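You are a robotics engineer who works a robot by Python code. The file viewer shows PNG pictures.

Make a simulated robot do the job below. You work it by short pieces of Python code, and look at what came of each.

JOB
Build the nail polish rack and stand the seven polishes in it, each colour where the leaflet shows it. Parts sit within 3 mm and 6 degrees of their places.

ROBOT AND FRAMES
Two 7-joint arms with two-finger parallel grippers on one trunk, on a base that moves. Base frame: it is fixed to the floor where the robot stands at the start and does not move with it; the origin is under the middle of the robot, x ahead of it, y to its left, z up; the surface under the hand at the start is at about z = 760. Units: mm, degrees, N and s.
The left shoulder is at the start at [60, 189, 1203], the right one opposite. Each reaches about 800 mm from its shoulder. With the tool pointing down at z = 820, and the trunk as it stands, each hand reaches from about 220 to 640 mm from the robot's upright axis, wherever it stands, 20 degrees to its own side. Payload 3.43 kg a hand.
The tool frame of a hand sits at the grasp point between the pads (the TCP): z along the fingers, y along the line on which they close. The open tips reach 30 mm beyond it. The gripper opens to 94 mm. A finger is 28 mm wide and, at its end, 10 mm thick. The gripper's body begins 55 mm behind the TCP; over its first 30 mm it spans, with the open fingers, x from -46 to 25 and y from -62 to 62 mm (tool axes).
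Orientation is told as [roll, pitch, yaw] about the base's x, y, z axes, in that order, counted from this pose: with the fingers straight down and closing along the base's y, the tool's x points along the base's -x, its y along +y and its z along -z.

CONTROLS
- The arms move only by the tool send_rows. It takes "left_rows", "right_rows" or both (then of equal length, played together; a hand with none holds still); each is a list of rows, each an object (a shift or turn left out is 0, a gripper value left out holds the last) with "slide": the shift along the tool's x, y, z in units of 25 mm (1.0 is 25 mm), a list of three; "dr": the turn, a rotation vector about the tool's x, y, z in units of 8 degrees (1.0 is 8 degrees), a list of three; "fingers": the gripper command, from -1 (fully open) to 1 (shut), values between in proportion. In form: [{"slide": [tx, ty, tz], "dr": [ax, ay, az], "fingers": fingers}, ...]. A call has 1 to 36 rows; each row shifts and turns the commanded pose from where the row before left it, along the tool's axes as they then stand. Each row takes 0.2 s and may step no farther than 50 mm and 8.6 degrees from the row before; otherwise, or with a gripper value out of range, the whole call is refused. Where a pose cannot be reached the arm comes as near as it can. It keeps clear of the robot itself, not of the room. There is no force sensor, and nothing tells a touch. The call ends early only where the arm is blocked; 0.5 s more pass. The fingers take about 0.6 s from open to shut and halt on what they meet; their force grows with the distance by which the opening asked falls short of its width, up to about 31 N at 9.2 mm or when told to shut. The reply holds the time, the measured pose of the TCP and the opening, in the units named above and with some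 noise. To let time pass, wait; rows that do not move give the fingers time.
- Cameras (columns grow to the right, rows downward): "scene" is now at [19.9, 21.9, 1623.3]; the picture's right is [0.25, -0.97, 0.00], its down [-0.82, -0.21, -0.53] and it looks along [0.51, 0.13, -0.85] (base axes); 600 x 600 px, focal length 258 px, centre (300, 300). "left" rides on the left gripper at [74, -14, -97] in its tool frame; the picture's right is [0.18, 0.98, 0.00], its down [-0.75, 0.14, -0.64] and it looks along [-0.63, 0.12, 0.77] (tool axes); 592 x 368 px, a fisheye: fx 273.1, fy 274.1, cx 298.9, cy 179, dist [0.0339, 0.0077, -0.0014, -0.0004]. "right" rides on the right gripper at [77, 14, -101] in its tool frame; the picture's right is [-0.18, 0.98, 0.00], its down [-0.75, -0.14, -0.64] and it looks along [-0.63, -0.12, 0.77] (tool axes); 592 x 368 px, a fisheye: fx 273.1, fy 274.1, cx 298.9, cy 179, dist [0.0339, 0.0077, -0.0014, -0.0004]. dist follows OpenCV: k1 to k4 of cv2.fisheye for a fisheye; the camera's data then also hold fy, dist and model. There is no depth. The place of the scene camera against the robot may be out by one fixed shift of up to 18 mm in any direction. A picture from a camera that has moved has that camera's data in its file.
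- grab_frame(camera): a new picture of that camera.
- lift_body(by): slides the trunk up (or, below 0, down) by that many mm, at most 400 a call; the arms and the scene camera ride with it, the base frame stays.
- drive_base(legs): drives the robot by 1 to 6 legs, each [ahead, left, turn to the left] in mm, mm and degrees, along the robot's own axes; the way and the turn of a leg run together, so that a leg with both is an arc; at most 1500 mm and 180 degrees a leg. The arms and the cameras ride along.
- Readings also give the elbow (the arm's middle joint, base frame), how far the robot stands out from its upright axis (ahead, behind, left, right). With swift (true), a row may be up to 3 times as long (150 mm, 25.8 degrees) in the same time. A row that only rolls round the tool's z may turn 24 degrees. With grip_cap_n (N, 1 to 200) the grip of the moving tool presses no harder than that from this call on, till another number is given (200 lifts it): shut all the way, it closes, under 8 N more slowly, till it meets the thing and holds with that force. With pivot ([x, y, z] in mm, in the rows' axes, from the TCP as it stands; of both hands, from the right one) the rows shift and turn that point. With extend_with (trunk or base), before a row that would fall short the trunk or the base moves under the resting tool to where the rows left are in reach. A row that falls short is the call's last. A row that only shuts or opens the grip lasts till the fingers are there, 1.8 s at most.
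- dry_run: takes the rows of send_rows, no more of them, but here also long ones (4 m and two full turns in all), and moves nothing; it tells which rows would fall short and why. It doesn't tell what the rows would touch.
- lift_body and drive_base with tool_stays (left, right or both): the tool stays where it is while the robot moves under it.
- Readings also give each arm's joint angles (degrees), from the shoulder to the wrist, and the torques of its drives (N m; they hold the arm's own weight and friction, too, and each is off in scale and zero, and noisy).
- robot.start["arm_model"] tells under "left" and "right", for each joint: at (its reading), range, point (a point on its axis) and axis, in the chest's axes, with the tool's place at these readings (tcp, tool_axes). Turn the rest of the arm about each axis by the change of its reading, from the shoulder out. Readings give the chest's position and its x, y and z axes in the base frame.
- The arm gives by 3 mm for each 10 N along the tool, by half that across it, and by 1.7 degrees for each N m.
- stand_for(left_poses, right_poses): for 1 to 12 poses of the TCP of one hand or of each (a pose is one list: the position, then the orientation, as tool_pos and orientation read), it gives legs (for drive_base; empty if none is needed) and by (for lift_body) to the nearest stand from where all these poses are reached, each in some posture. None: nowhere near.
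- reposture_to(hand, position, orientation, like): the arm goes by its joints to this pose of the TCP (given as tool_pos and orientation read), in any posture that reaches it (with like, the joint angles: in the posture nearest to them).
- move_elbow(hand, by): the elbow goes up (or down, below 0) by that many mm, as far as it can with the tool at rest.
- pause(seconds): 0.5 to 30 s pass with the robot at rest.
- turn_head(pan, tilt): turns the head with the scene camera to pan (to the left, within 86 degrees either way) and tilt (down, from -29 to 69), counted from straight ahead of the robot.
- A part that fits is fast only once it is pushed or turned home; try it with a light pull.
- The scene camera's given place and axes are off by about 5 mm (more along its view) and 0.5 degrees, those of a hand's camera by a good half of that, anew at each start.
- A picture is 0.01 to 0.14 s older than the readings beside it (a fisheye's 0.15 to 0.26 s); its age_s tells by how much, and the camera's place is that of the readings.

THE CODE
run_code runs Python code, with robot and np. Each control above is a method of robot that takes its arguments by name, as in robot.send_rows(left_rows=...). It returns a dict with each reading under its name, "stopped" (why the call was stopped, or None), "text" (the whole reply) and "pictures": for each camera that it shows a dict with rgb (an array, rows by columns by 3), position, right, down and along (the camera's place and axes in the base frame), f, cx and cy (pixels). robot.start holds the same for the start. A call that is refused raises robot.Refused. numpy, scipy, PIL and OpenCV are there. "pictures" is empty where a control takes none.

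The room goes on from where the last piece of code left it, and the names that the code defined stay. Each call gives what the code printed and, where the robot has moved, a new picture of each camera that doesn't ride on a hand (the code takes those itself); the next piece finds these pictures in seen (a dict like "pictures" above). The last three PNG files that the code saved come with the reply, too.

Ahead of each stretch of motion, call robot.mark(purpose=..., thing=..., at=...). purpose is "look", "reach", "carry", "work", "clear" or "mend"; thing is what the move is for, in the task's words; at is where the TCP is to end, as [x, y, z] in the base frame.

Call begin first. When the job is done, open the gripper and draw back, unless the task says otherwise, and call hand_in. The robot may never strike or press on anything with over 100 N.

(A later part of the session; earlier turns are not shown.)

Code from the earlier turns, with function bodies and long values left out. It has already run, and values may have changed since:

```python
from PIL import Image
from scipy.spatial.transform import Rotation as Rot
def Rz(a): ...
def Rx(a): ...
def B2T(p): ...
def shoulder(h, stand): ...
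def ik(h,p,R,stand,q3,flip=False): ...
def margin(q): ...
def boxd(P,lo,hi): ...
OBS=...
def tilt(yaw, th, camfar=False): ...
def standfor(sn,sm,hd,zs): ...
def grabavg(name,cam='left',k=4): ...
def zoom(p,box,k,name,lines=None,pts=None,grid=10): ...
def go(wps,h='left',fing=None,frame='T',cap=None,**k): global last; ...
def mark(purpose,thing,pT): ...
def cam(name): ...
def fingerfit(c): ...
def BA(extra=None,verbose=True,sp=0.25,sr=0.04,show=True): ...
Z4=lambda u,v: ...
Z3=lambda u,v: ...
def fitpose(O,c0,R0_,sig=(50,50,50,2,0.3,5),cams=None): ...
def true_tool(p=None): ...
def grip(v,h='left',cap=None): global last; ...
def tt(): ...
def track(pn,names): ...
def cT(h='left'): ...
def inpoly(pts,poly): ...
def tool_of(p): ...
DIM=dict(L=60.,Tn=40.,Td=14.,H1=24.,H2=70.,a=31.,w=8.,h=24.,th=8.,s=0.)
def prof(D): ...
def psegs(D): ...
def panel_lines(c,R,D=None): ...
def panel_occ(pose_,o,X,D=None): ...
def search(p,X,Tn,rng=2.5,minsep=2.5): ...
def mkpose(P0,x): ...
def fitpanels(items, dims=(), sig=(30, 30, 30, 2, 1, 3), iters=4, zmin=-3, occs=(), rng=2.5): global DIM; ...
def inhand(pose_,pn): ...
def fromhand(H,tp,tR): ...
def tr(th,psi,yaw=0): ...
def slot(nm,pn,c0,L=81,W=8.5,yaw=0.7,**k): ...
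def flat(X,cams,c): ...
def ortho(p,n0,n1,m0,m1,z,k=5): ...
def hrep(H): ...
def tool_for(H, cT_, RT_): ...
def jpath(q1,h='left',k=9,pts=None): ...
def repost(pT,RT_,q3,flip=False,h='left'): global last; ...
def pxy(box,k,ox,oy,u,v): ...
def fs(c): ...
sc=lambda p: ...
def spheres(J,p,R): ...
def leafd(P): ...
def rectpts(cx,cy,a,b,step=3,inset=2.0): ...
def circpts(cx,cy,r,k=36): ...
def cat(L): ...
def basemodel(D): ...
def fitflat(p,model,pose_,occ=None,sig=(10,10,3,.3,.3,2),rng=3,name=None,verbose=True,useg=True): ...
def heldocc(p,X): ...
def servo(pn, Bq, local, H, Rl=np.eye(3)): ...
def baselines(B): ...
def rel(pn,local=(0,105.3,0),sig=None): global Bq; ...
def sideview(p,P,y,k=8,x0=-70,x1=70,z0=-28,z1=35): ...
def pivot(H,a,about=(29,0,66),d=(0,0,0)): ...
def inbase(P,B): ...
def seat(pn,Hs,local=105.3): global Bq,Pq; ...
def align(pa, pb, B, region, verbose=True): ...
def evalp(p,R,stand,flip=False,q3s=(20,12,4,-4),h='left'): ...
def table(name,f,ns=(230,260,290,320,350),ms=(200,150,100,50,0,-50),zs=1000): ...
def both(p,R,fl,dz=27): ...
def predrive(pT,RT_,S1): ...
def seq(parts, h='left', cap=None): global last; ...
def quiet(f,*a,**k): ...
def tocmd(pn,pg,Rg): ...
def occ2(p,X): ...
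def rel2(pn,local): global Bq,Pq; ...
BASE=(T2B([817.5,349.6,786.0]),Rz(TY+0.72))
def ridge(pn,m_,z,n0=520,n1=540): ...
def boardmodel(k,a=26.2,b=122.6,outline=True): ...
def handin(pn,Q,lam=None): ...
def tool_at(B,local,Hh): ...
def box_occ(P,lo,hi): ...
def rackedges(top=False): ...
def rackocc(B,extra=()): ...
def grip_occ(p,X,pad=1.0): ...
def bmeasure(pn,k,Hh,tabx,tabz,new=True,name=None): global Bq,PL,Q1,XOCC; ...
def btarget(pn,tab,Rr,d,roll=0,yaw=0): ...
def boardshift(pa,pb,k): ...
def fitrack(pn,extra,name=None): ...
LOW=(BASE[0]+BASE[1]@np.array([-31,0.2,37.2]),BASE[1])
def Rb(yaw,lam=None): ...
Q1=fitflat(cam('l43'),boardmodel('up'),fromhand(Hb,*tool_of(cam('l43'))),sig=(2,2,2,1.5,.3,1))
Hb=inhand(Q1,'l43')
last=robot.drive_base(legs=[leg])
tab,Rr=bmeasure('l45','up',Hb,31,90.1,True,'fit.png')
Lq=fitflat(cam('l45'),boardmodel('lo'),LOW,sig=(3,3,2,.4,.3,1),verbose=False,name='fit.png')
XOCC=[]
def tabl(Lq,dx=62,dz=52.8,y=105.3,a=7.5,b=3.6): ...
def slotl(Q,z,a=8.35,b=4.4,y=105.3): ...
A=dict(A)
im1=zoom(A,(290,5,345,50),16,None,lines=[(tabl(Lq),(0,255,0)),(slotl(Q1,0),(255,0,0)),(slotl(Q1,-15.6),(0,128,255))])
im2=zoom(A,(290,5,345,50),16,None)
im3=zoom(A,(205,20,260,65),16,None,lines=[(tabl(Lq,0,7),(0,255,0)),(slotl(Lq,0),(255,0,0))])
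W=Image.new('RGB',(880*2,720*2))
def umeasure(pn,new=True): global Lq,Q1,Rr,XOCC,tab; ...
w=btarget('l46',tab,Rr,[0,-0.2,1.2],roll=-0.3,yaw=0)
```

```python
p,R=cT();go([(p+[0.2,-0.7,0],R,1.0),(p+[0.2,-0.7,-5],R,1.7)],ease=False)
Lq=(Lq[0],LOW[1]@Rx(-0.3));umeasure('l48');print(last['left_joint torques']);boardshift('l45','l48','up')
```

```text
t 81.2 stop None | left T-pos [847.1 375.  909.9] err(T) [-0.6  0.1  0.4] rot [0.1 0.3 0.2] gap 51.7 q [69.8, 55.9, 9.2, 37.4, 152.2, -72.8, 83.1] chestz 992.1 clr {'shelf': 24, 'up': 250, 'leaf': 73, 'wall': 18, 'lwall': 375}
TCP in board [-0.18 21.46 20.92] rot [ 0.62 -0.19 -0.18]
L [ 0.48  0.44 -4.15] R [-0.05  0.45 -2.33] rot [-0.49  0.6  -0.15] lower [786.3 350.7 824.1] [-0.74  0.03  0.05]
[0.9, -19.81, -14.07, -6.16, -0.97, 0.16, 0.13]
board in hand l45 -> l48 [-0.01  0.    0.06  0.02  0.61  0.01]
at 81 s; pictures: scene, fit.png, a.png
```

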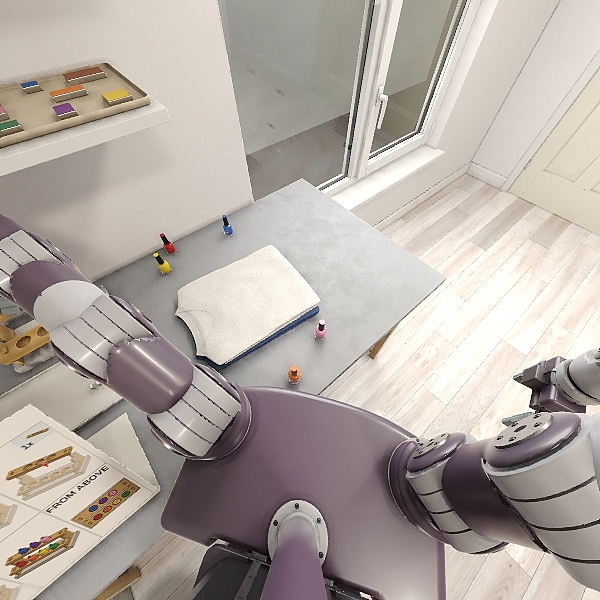

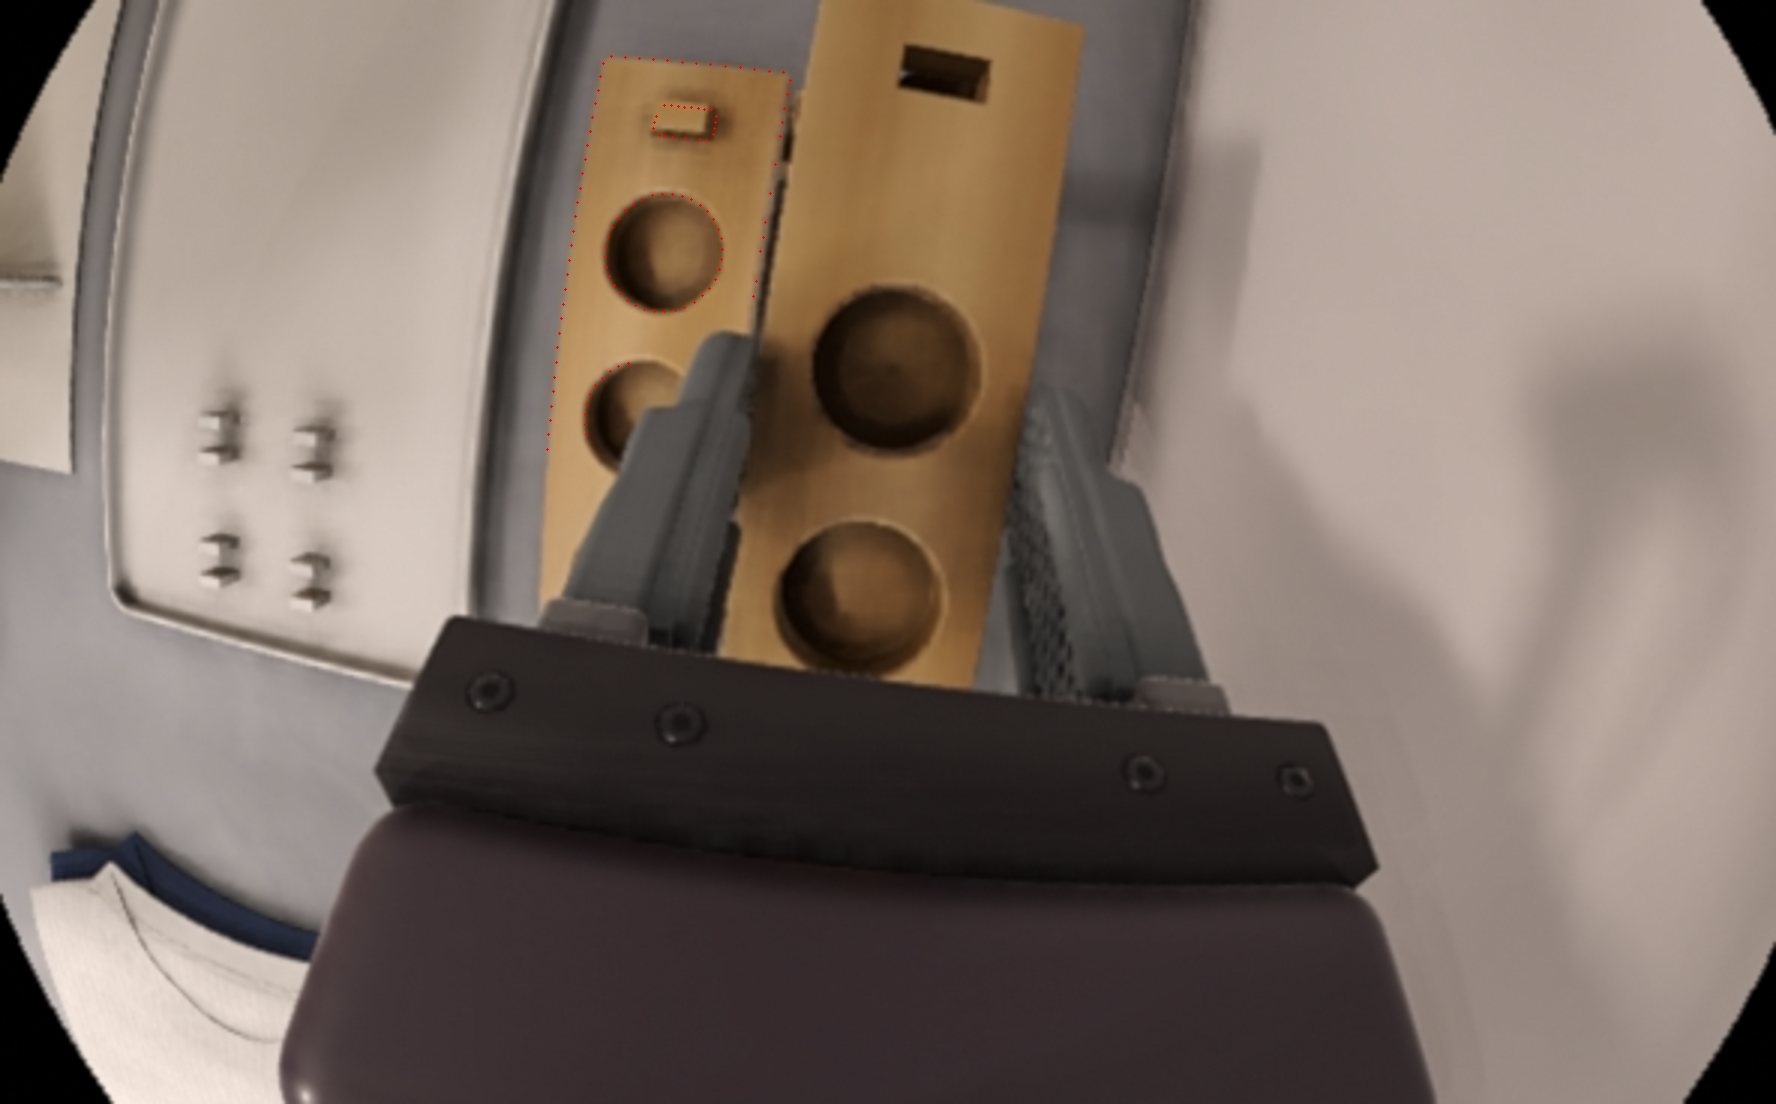

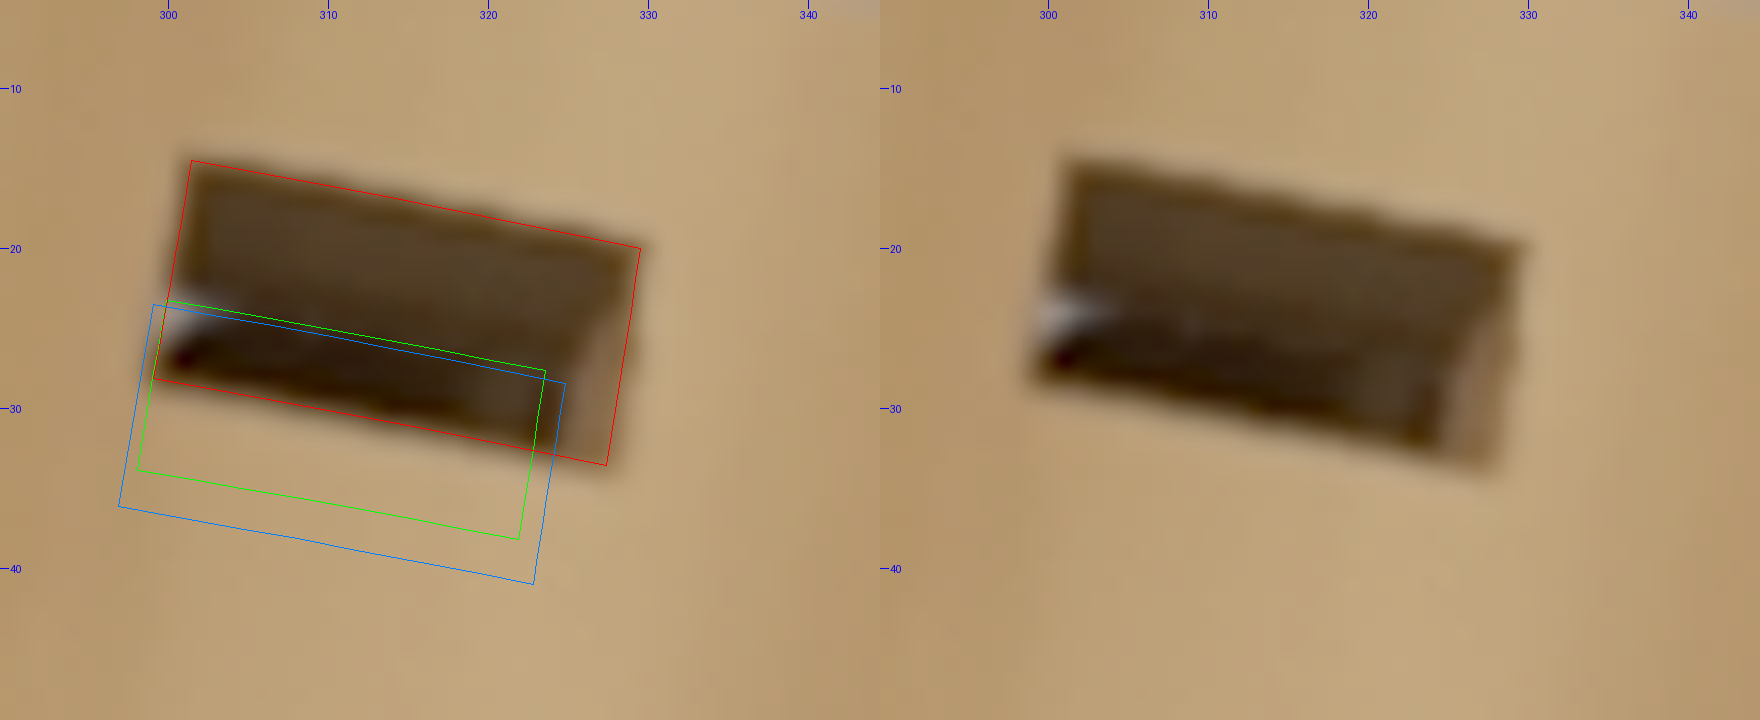

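```python
p,R=cT();go([(p+[0,-0.3,-7],Rx(0.3)@R,1.75)],ease=False)
Lq=(Lq[0],LOW[1]@Rx(-0.3));umeasure('l49');print(last['left_joint torques']);boardshift('l48','l49','up')
```

```text
t 82.6 stop None | left T-pos [847.2 373.8 904.1] err(T) [-0.5 -0.8  1.6] rot [-0.2 -0.   0.1] gap 51.7 q [69.6, 55.2, 10.2, 38.4, 151.9, -71.5, 84.1] chestz 992.1 clr {'shelf': 25, 'up': 251, 'leaf': 75, 'wall': 19, 'lwall': 378}
TCP in board [-0.17 21.14 20.79] rot [ 1.38 -0.21 -0.12]
L [ -0.05  -0.41 -12.81] R [ 0.28 -0.36 -7.91] rot [-1.33  0.43  0.08] lower [785.4 350.2 826.1] [-0.59  0.08 -0.06]
[1.33, -18.26, -13.55, -5.88, -0.67, -0.31, -0.02]
board in hand l48 -> l49 [-0.   -0.03 -0.07 -0.5   0.06 -0.05]
at 83 s; pictures: scene, fit.png, a.png
```

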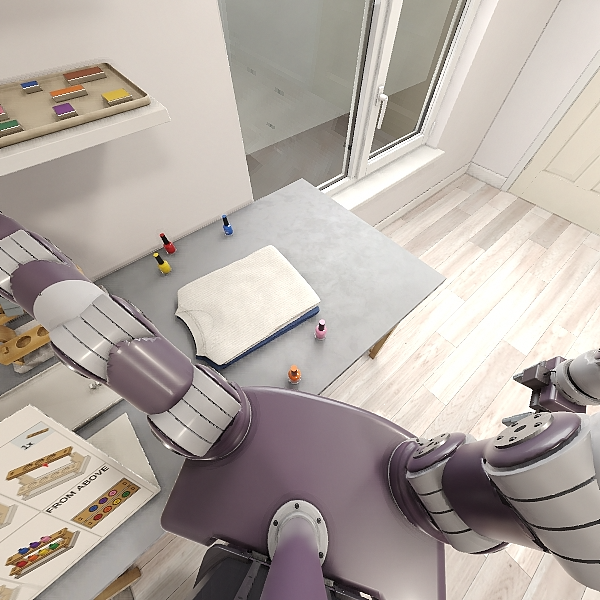

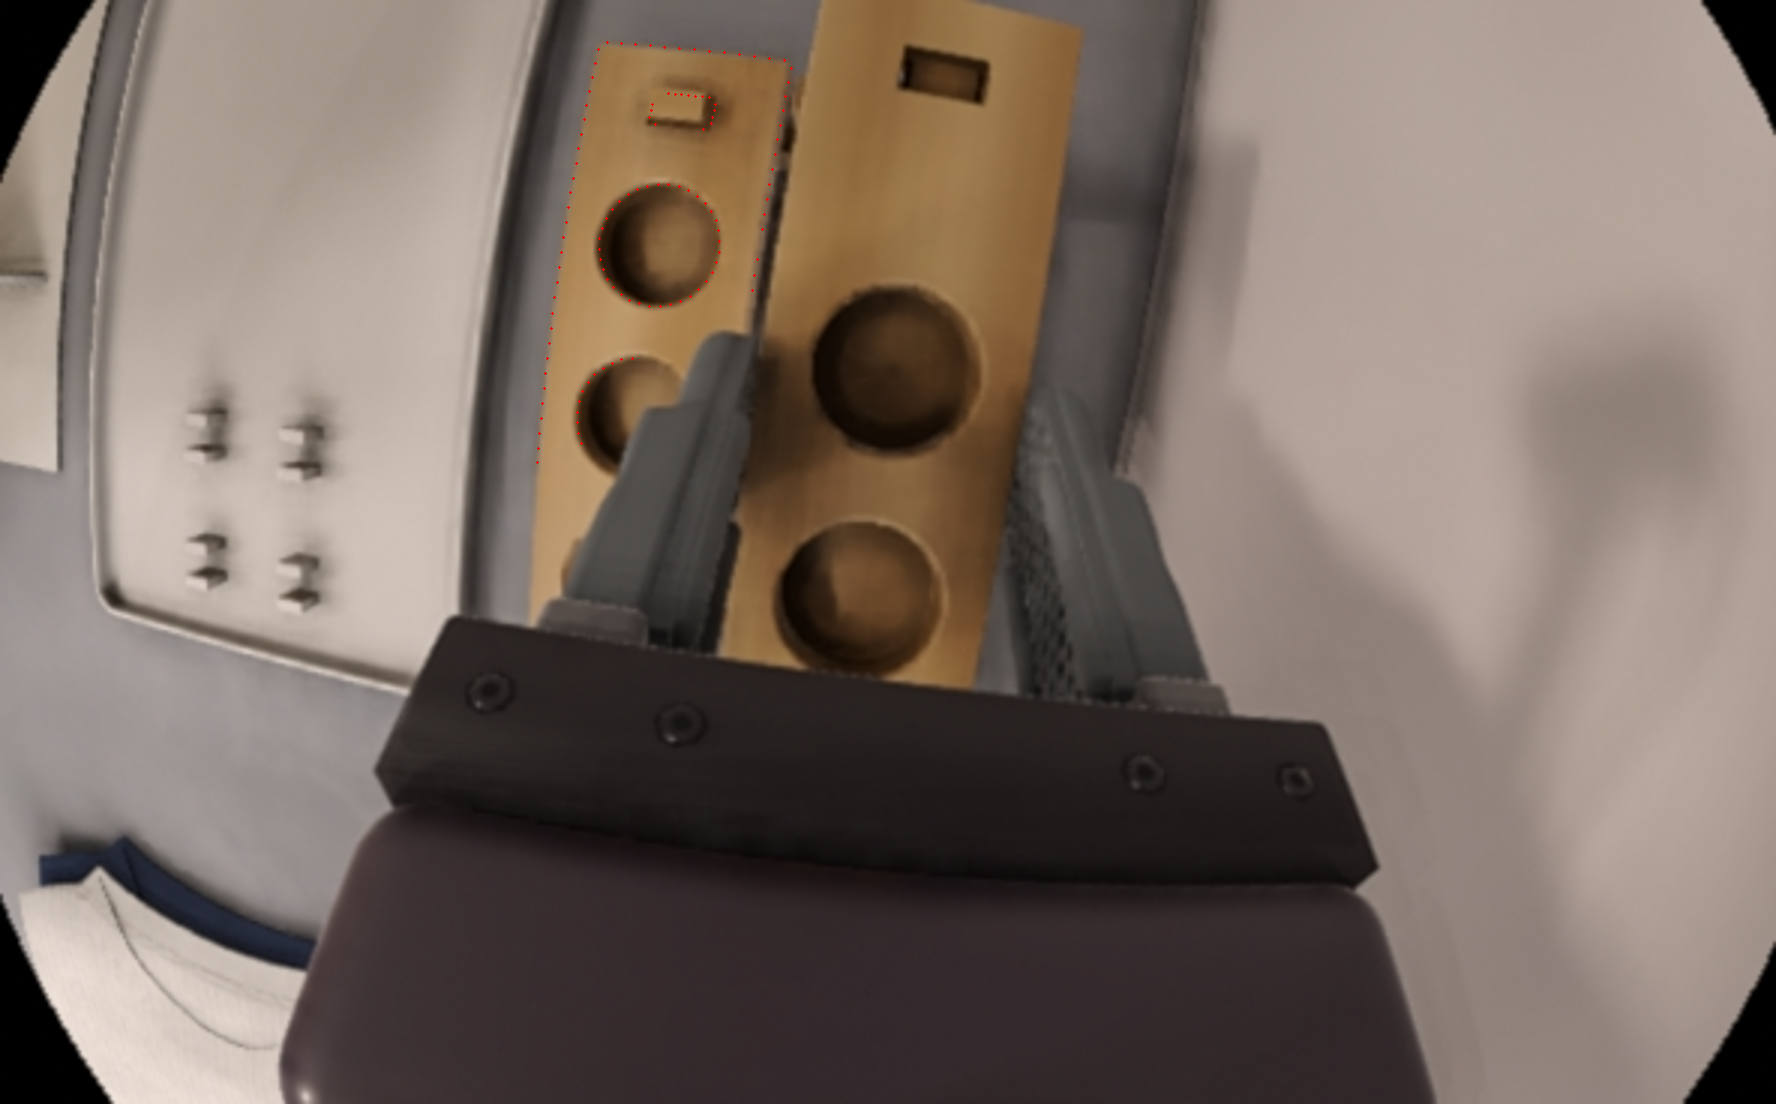

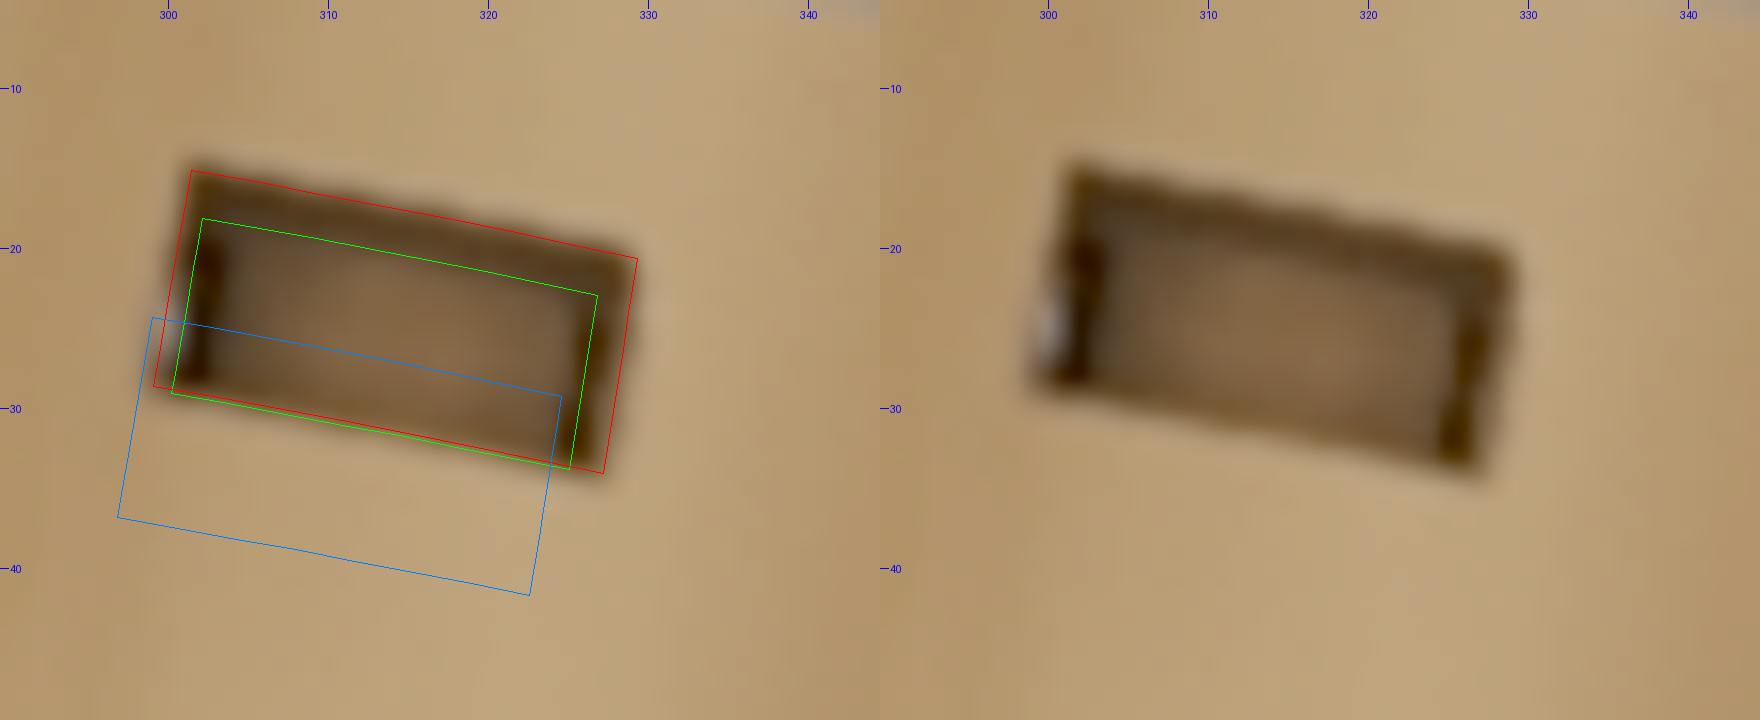

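```python
p,R=cT();go([(p+[0,0,-4],Rx(0.6)@R,1.4)],ease=False)
Lq=(Lq[0],LOW[1]@Rx(-0.3));umeasure('l50');print(last['left_joint torques']);boardshift('l48','l50','up')
```

```text
t 83.5 stop None | left T-pos [849.5 374.9 899.2] err(T) [1.8 0.4 0.7] rot [-0.2  0.2  0.1] gap 51.7 q [69.5, 55.1, 10.8, 38.8, 151.1, -70.7, 84.9] chestz 992.1 clr {'shelf': 28, 'up': 254, 'leaf': 75, 'wall': 19, 'lwall': 378}
TCP in board [-0.15 21.06 20.67] rot [ 1.48 -0.18 -0.13]
L [  0.96   0.14 -14.48] R [  0.13   0.15 -11.95] rot [-0.69  0.35 -0.23] lower [785.5 349.5 824.3] [-0.69  0.11  0.19]
[1.15, -19.28, -13.76, -5.63, -0.87, -0.16, -0.09]
board in hand l48 -> l50 [-0.01 -0.01 -0.   -0.22  0.17 -0.04]
at 84 s; pictures: scene, fit.png, a.png
```

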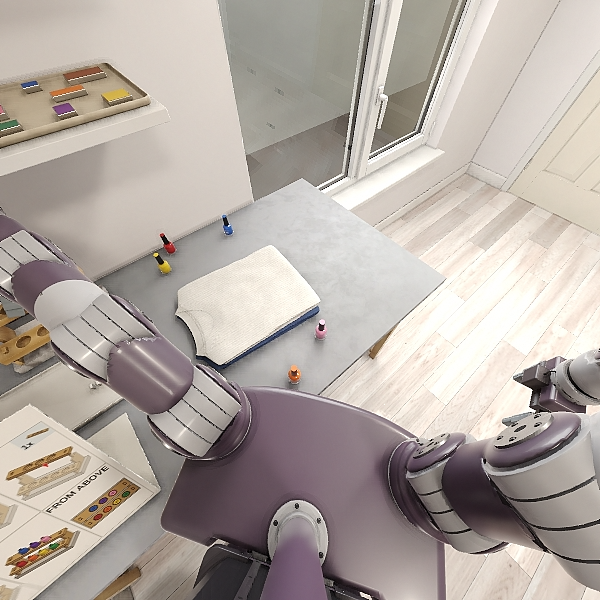

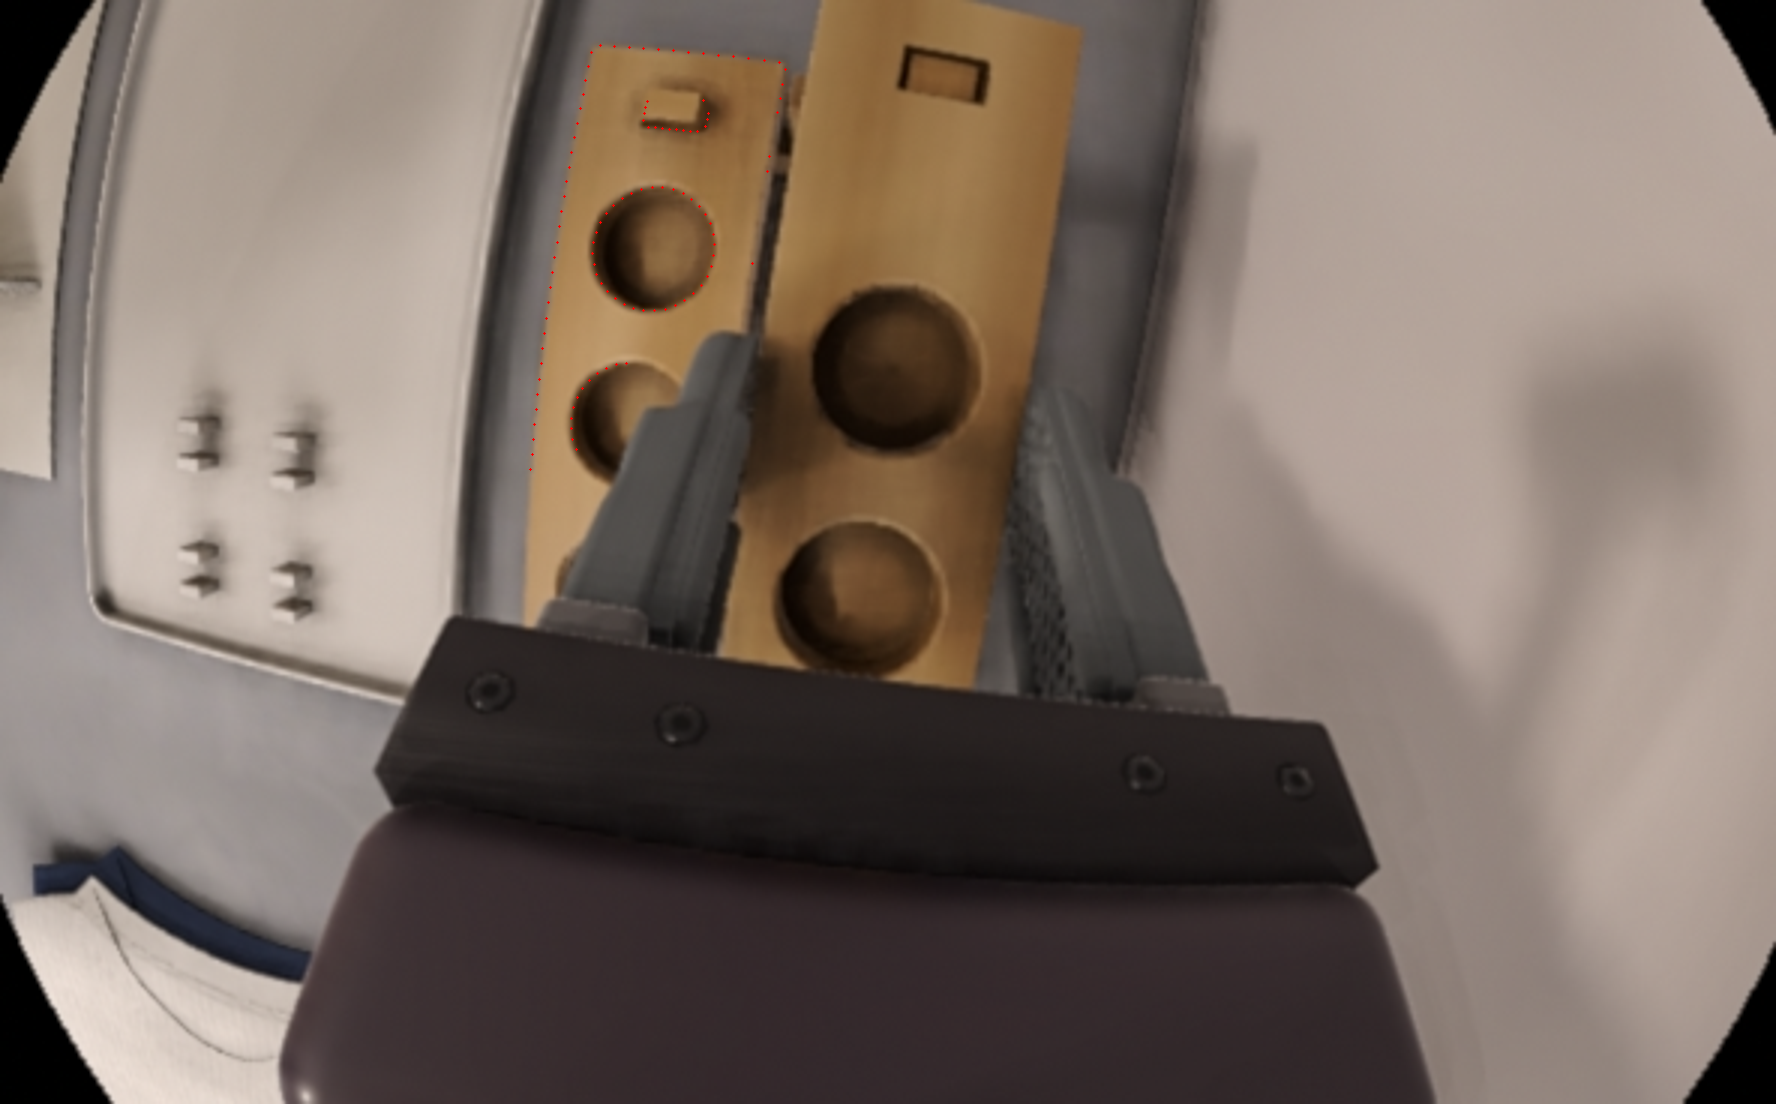

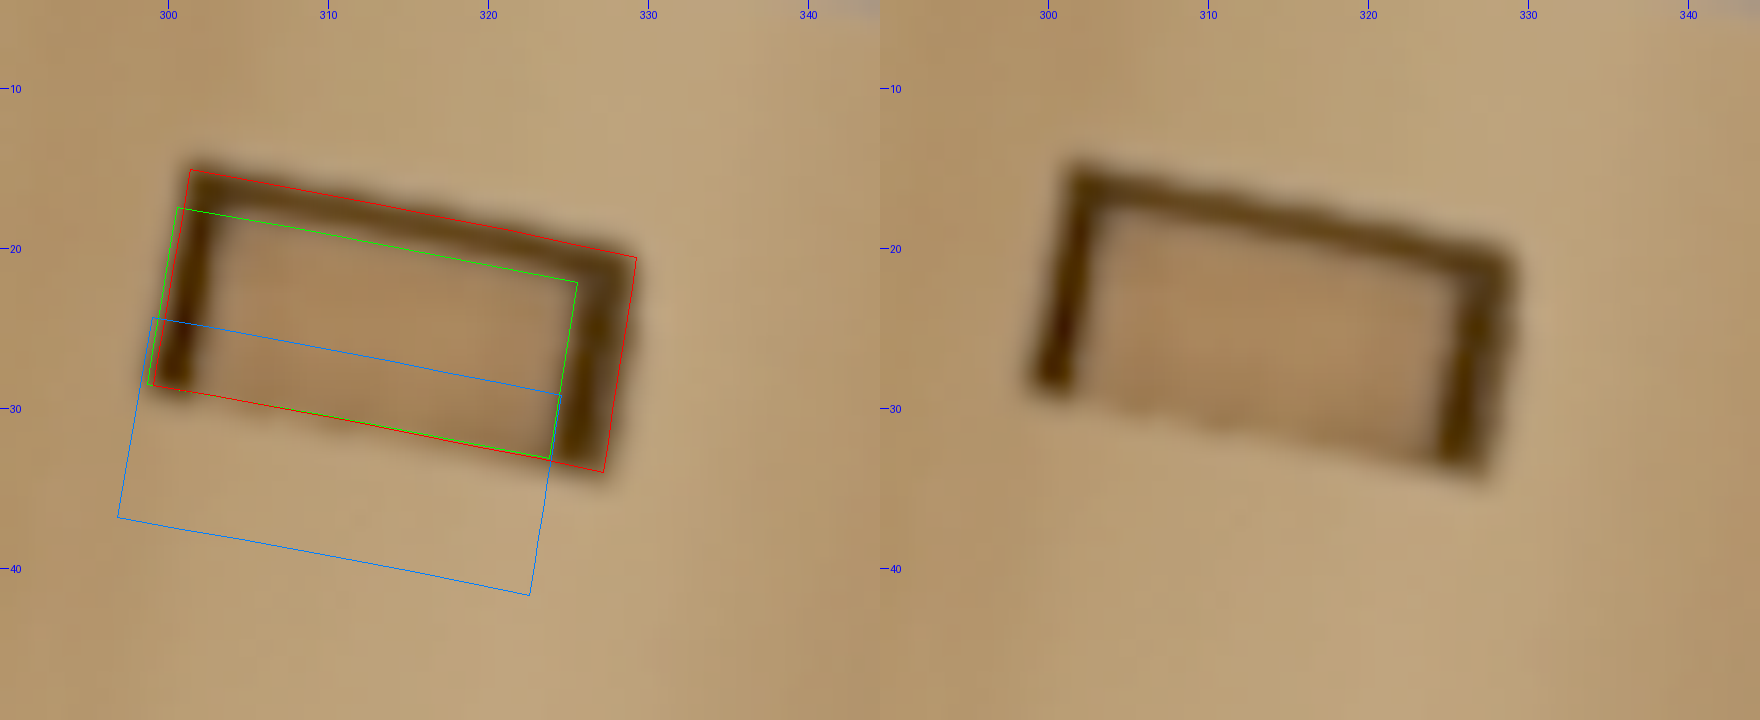

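```python
p,R=cT();mark('work','upper board',p+[0,0,-12]);go([(p+[0,0,-12],Rx(0.4)@R,2.4)],ease=False)
Lq=(Lq[0],LOW[1]@Rx(-0.3));umeasure('l51');print(last['left_joint torques']);boardshift('l48','l51','up')
```

```text
t 84.7 stop None | left T-pos [848.3 374.  890.4] err(T) [ 0.6 -0.5  3.9] rot [ 0.1 -0.4  0.1] gap 51.7 q [69.3, 55.0, 12.0, 39.5, 150.1, -68.9, 86.4] chestz 992.3 clr {'shelf': 33, 'up': 257, 'leaf': 76, 'wall': 19, 'lwall': 380}
TCP in board [-0.06 20.85 20.7 ] rot [ 2.04  0.03 -0.11]
L [  0.79   0.32 -23.98] R [  0.35   0.33 -21.57] rot [-0.66 -0.29 -0.12] lower [785.7 350.5 823.2] [-0.64  0.12  0.1 ]
[1.53, -15.47, -11.01, -4.77, 0.02, -0.13, 0.02]
board in hand l48 -> l51 [ 0.04 -0.04 -0.18 -1.38 -0.71 -0.07]
at 85 s; pictures: scene, fit.png, a.png
```

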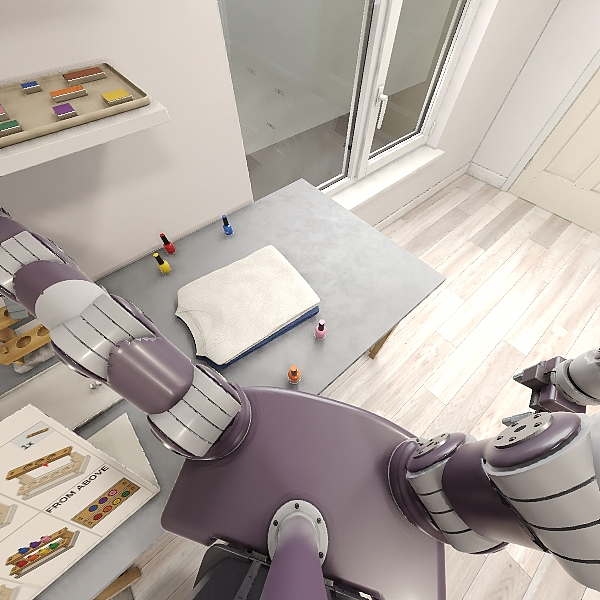

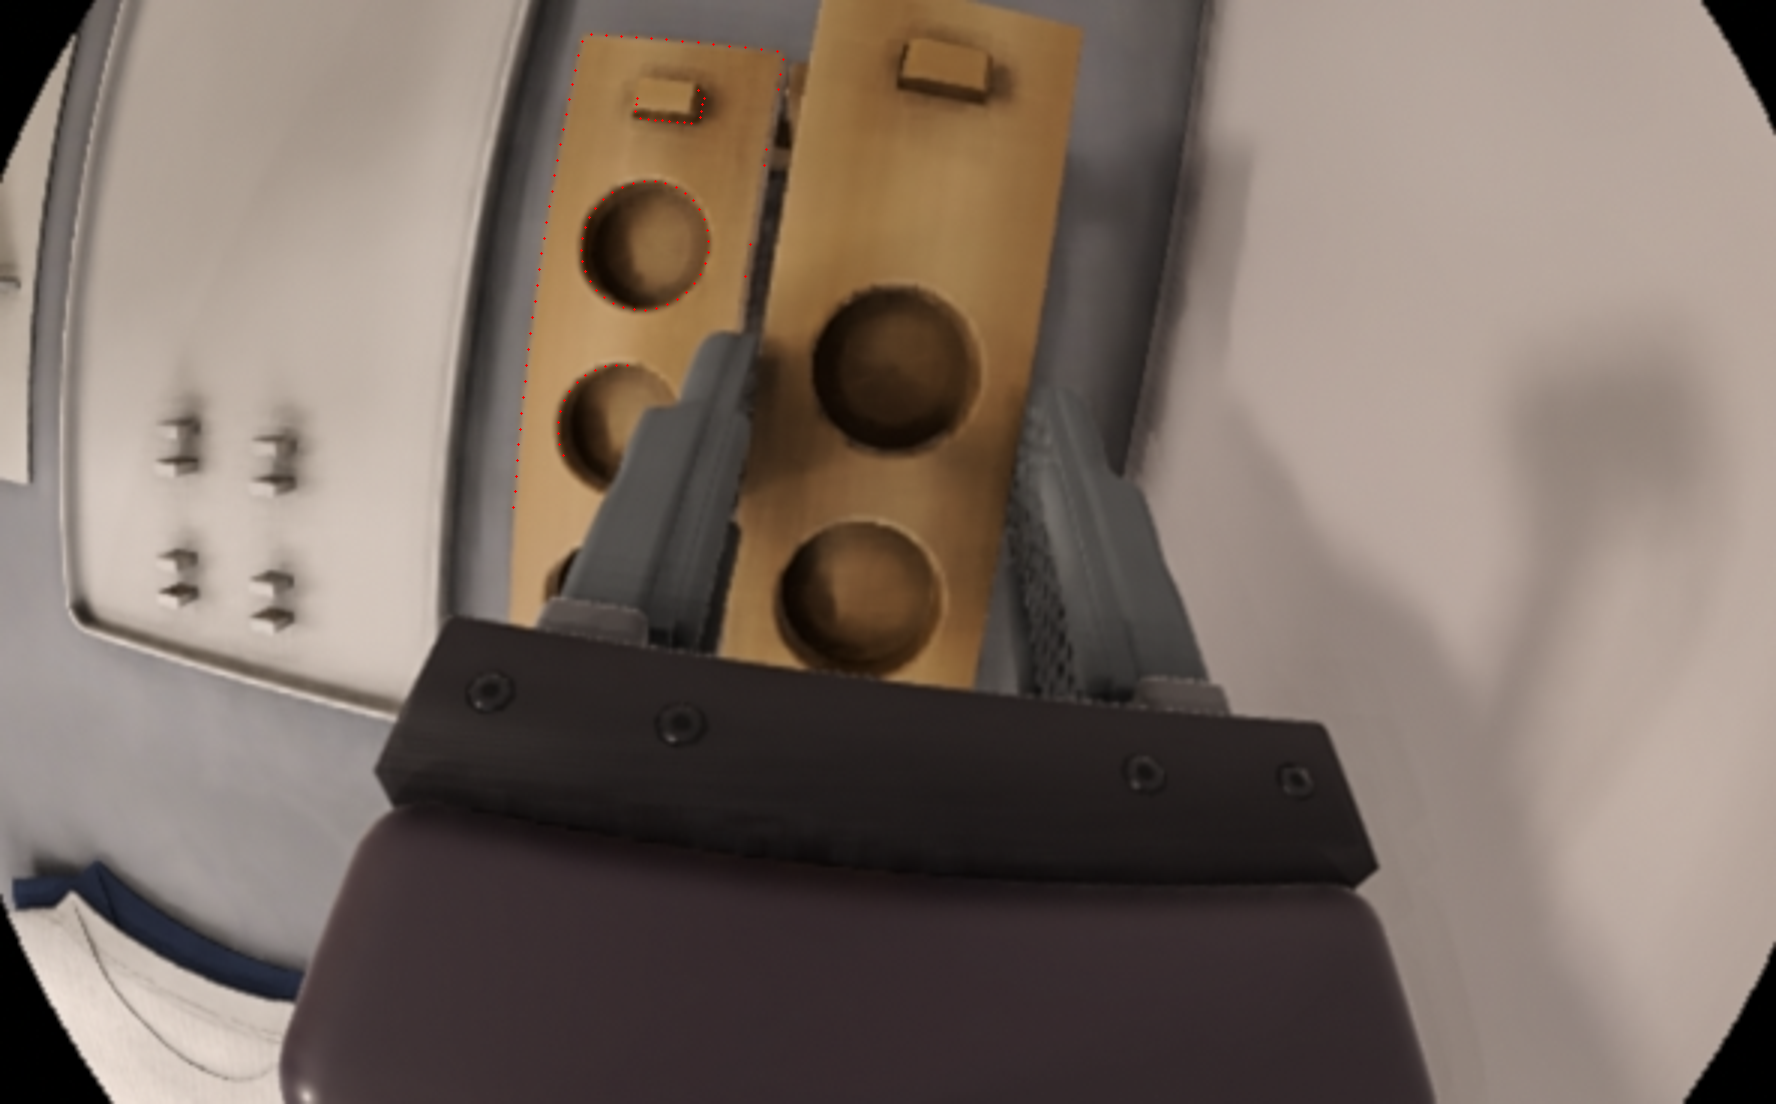

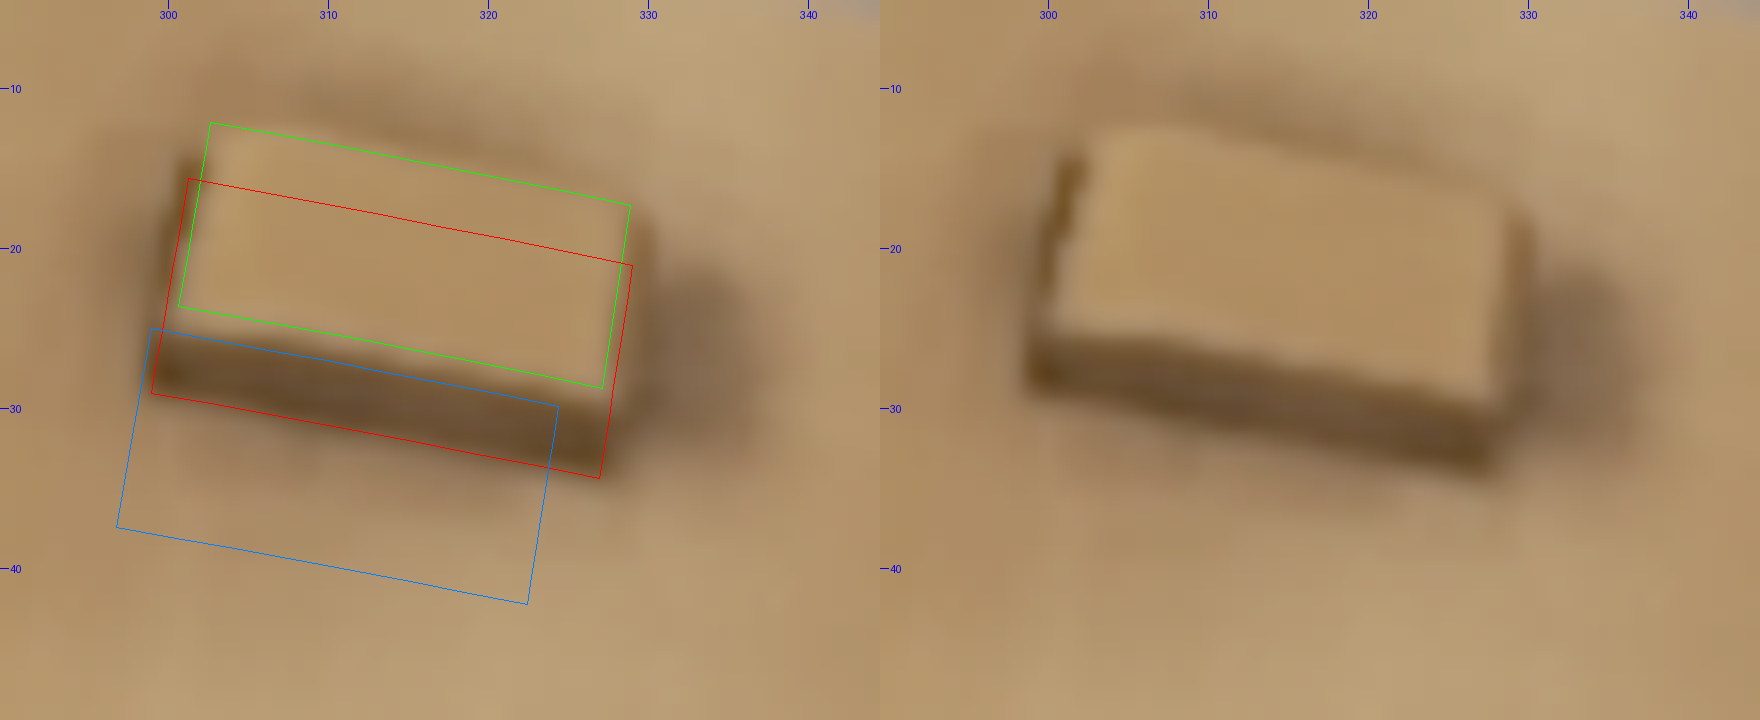

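```python
BOT=dict(blue=(846,-192),pink=(340,-172),purple=(768,605),green=(886,627),red=(896,3),yellow=(830,51),orange=(295,-40))
DEST=dict(blue=(31,46),purple=(31,0),pink=(31,-46),red=(-31,69),orange=(-31,23),yellow=(-31,-23),green=(-31,-69))
def pocket(k):
    x,y=DEST[k];return B2T(BASE[0]+BASE[1]@np.array([x,y,83.0 if x>0 else 37.3]))
def captool(th,cf=False,L=27):
    # cap top in tool coordinates so that the lowest finger corner is L below it
    s,c=np.sin(np.radians(th)),np.cos(np.radians(th));sg=-1 if cf else 1
    ex=np.array([min(14,3+11*th/45)-1,29.5]) if th<45 else np.array([14,28.5-(th-45)*.3])
    top=ex-np.array([s,c])*(L-((14-ex[0])*s+(29.5-ex[1])*c));return np.array([sg*top[0],0,top[1]])
def tcp_for(top,R,th,cf=False): return np.array(top,float)-R@captool(th,cf)
def chestd(C,stand):
    L=(C-np.array([stand[0],stand[1],stand[3]]))@Rz(stand[2]);return boxd(L,[-150,-230,-195],[150,230,-40])
def fullclear(J,p,R,stand,shirts=True):
    C,r=spheres(J,p,R);o={k:float(np.min(f(C)-r)) for k,f in OBS.items()}
    o['chest']=float(np.min(chestd(C[22:],stand)-r[22:]));o['table']=float(np.min(C[18:,2]-r[18:])-772)
    o['shirt']=float(np.min(boxd(C[18:],[390,-215,700],[710,130,812])-r[18:]));return o
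def score(top,yaw,th,cf,stand,q3,flip=False):
    R=tilt(yaw,th,cf);p=tcp_for(top,R,th,cf);r=ik('left',p,R,stand,q3,flip)
    if r is None: return -999,None,None
    mg=margin(r[0]);c=fullclear(r[1],p,R,stand);return min(min(c.values()),mg*3,(r[0][3]-15)*3),r[0],c
for th in(20,30,40,45,50,55): print(th,captool(th).round(1),tcp_for([0,0,0],tilt(0,th),th).round(1))
import time;t0=time.time()
def best(k,stand,q3=15,ths=(20,30,40,50),cf=False):
    Sh=shoulder('left',stand);out=[]
    pk=pocket(k);b=np.array(BOT[k]);az=np.degrees(np.arctan2(b[1]-Sh[1],b[0]-Sh[0]))
    for th in ths:
        pl=max((score(pk+[0,0,76+12],y,th,cf,stand,q3)[0],y) for y in(10,25))
        pi=max((min(score([*b,838],az+d,th,cf,stand,q3)[0],score([*b,900],az+d,th,cf,stand,q3)[0]),round(az+d)) for d in((0,) if b[0]>500 else(0,-30,-60,-90,30,60)))
        out.append((min(pl[0],pi[0]),th,pl,pi))
    return max(out)
for zs in(995,1050,1110):
    print('zs',zs,list(BOT))
    for sm in(200,140,80):
        for sn in(220,260,300,350,400):
            st=standfor(sn,sm,-55,zs);print(f'  {sn} {sm}:',' '.join('%4d/%2d'%(max(r[0],-99),r[1]) for r in(best(k,st) for k in BOT)))
print(time.time()-t0)
```

```text
20 [-1.5  0.   6.4] [-3.6  0.   5.5]
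30 [-3.   0.   8.1] [-6.7  0.   5.5]
40 [-4.7  0.   9.9] [-9.9  0.   4.6]
45 [-4.6  0.   9.9] [-10.3   0.    3.8]
50 [-5.5  0.  10.7] [-11.7   0.    2.7]
55 [-6.2  0.  11.3] [-12.9   0.    1.4]
zs 995 ['blue', 'pink', 'purple', 'green', 'red', 'yellow', 'orange']
  220 200:    9/50   17/40    7/40  -99/50   47/40   39/30   19/20
  260 200:   12/40    8/40    9/40  -99/50   34/40   24/30   14/20
  300 200:    2/40    3/50    0/40  -30/50   11/40   11/30   11/30
  350 200:   -6/40    3/50  -29/30   -6/50  -24/20   -4/30   10/30
  400 200:  -15/40    0/50  -35/30   -3/40  -47/30  -35/20    9/30
  220 140:   28/40   20/40  -18/50  -99/50   50/40   36/30   13/30
  260 140:   16/40   10/40    9/50  -99/50   28/40   22/30    9/30
  300 140:    6/40    2/50    3/40  -99/50    8/40   10/30    7/30
  350 140:   -4/40    2/50   -6/40    3/50  -27/30   -3/30    0/30
  400 140:  -38/30    2/50  -14/40   25/40  -44/30  -37/20   -8/40
  220 80:   33/40   17/40  -99/50  -99/50   49/40   35/30  -15/40
  260 80:   25/40    9/40  -26/50  -99/50   25/40   21/30  -20/50
  300 80:   12/40    3/40    9/50  -99/50    6/40   10/30  -20/50
  350 80:  -20/30   -6/40   -3/40  -99/50  -27/30   -2/30  -21/50
  400 80:  -34/30  -14/40  -13/40   35/50  -42/30  -37/20  -30/50
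zs 1050 ['blue', 'pink', 'purple', 'green', 'red', 'yellow', 'orange']
  220 200:    9/50   11/50    7/40  -99/50   46/40   33/40   14/20
  260 200:    9/50   11/50   -3/40  -99/50   15/40    8/30    5/40
  300 200:  -10/40    1/50  -33/30    1/50   -9/40   -7/30    4/30
  350 200:  -21/40  -11/50  -41/30    6/40  -47/30  -40/20    7/40
  400 200:  -43/30  -22/50  -43/30  -21/30  -48/50  -48/50    3/40
  220 140:   17/40    4/40    0/50  -99/50   36/40   21/30   -9/50
  260 140:    3/40   -3/40    0/40  -99/50    9/40    6/30   -1/20
  300 140:   -6/40  -13/40  -10/40  -99/50  -24/30   -8/30    0/30
  350 140:  -38/30  -15/50  -21/40   -7/50  -46/30  -43/20   -6/50
  400 140:  -43/30  -19/50  -43/30    0/40  -52/50  -48/50  -16/50
  220 80:   29/40    8/40  -99/50  -99/50   34/30   20/30  -13/40
  260 80:   12/40    0/40  -12/50  -99/50    6/20    5/30  -21/50
  300 80:  -18/30   -9/40   18/50  -99/50  -26/30   -8/30  -20/50
  350 80:  -37/30  -11/50  -17/40  -99/50  -45/30  -44/20  -23/50
  400 80:  -47/30  -12/50  -26/40    4/50  -54/40  -48/50  -30/50
zs 1110 ['blue', 'pink', 'purple', 'green', 'red', 'yellow', 'orange']
  220 200:  -99/50   -7/40   -4/40  -99/50   32/40   11/30   10/40
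  260 200:  -13/40  -14/50  -16/40  -99/50   -2/40   -8/30   10/40
  300 200:  -24/40  -18/50  -42/30   -2/50  -33/20  -40/20    9/40
  350 200:  -43/30  -32/50  -43/30  -11/40  -48/50  -48/50    5/40
  400 200:  -48/50  -36/50  -47/20  -44/20  -58/40  -54/30   -8/40
  220 140:    5/40   -3/40    6/50  -99/50   21/40    7/30    0/50
  260 140:   -8/40   -9/50  -12/40  -99/50    0/20  -10/30   -4/50
  300 140:  -37/30   -7/50  -23/40  -99/50  -41/30  -43/20   -2/30
  350 140:  -43/30  -18/50  -43/30  -20/50  -48/50  -48/50   -7/50
  400 140:  -48/50  -32/50  -44/30  -19/40  -58/30  -56/30  -17/50
  220 80:   18/40    4/50  -99/50  -99/50   17/30    6/30   -6/50
  260 80:  -13/30    8/50  -12/50  -99/50  -15/20  -11/30  -17/50
  300 80:  -33/30    0/50  -18/40  -99/50  -41/30  -44/20  -15/50
  350 80:  -43/30  -14/50  -29/40  -99/50  -48/50  -48/50  -17/50
  400 80:  -48/50  -27/50  -44/30  -20/50  -60/50  -57/30  -30/50
9.135226488113403
at 85 s; pictures: none, as the robot has not moved
```

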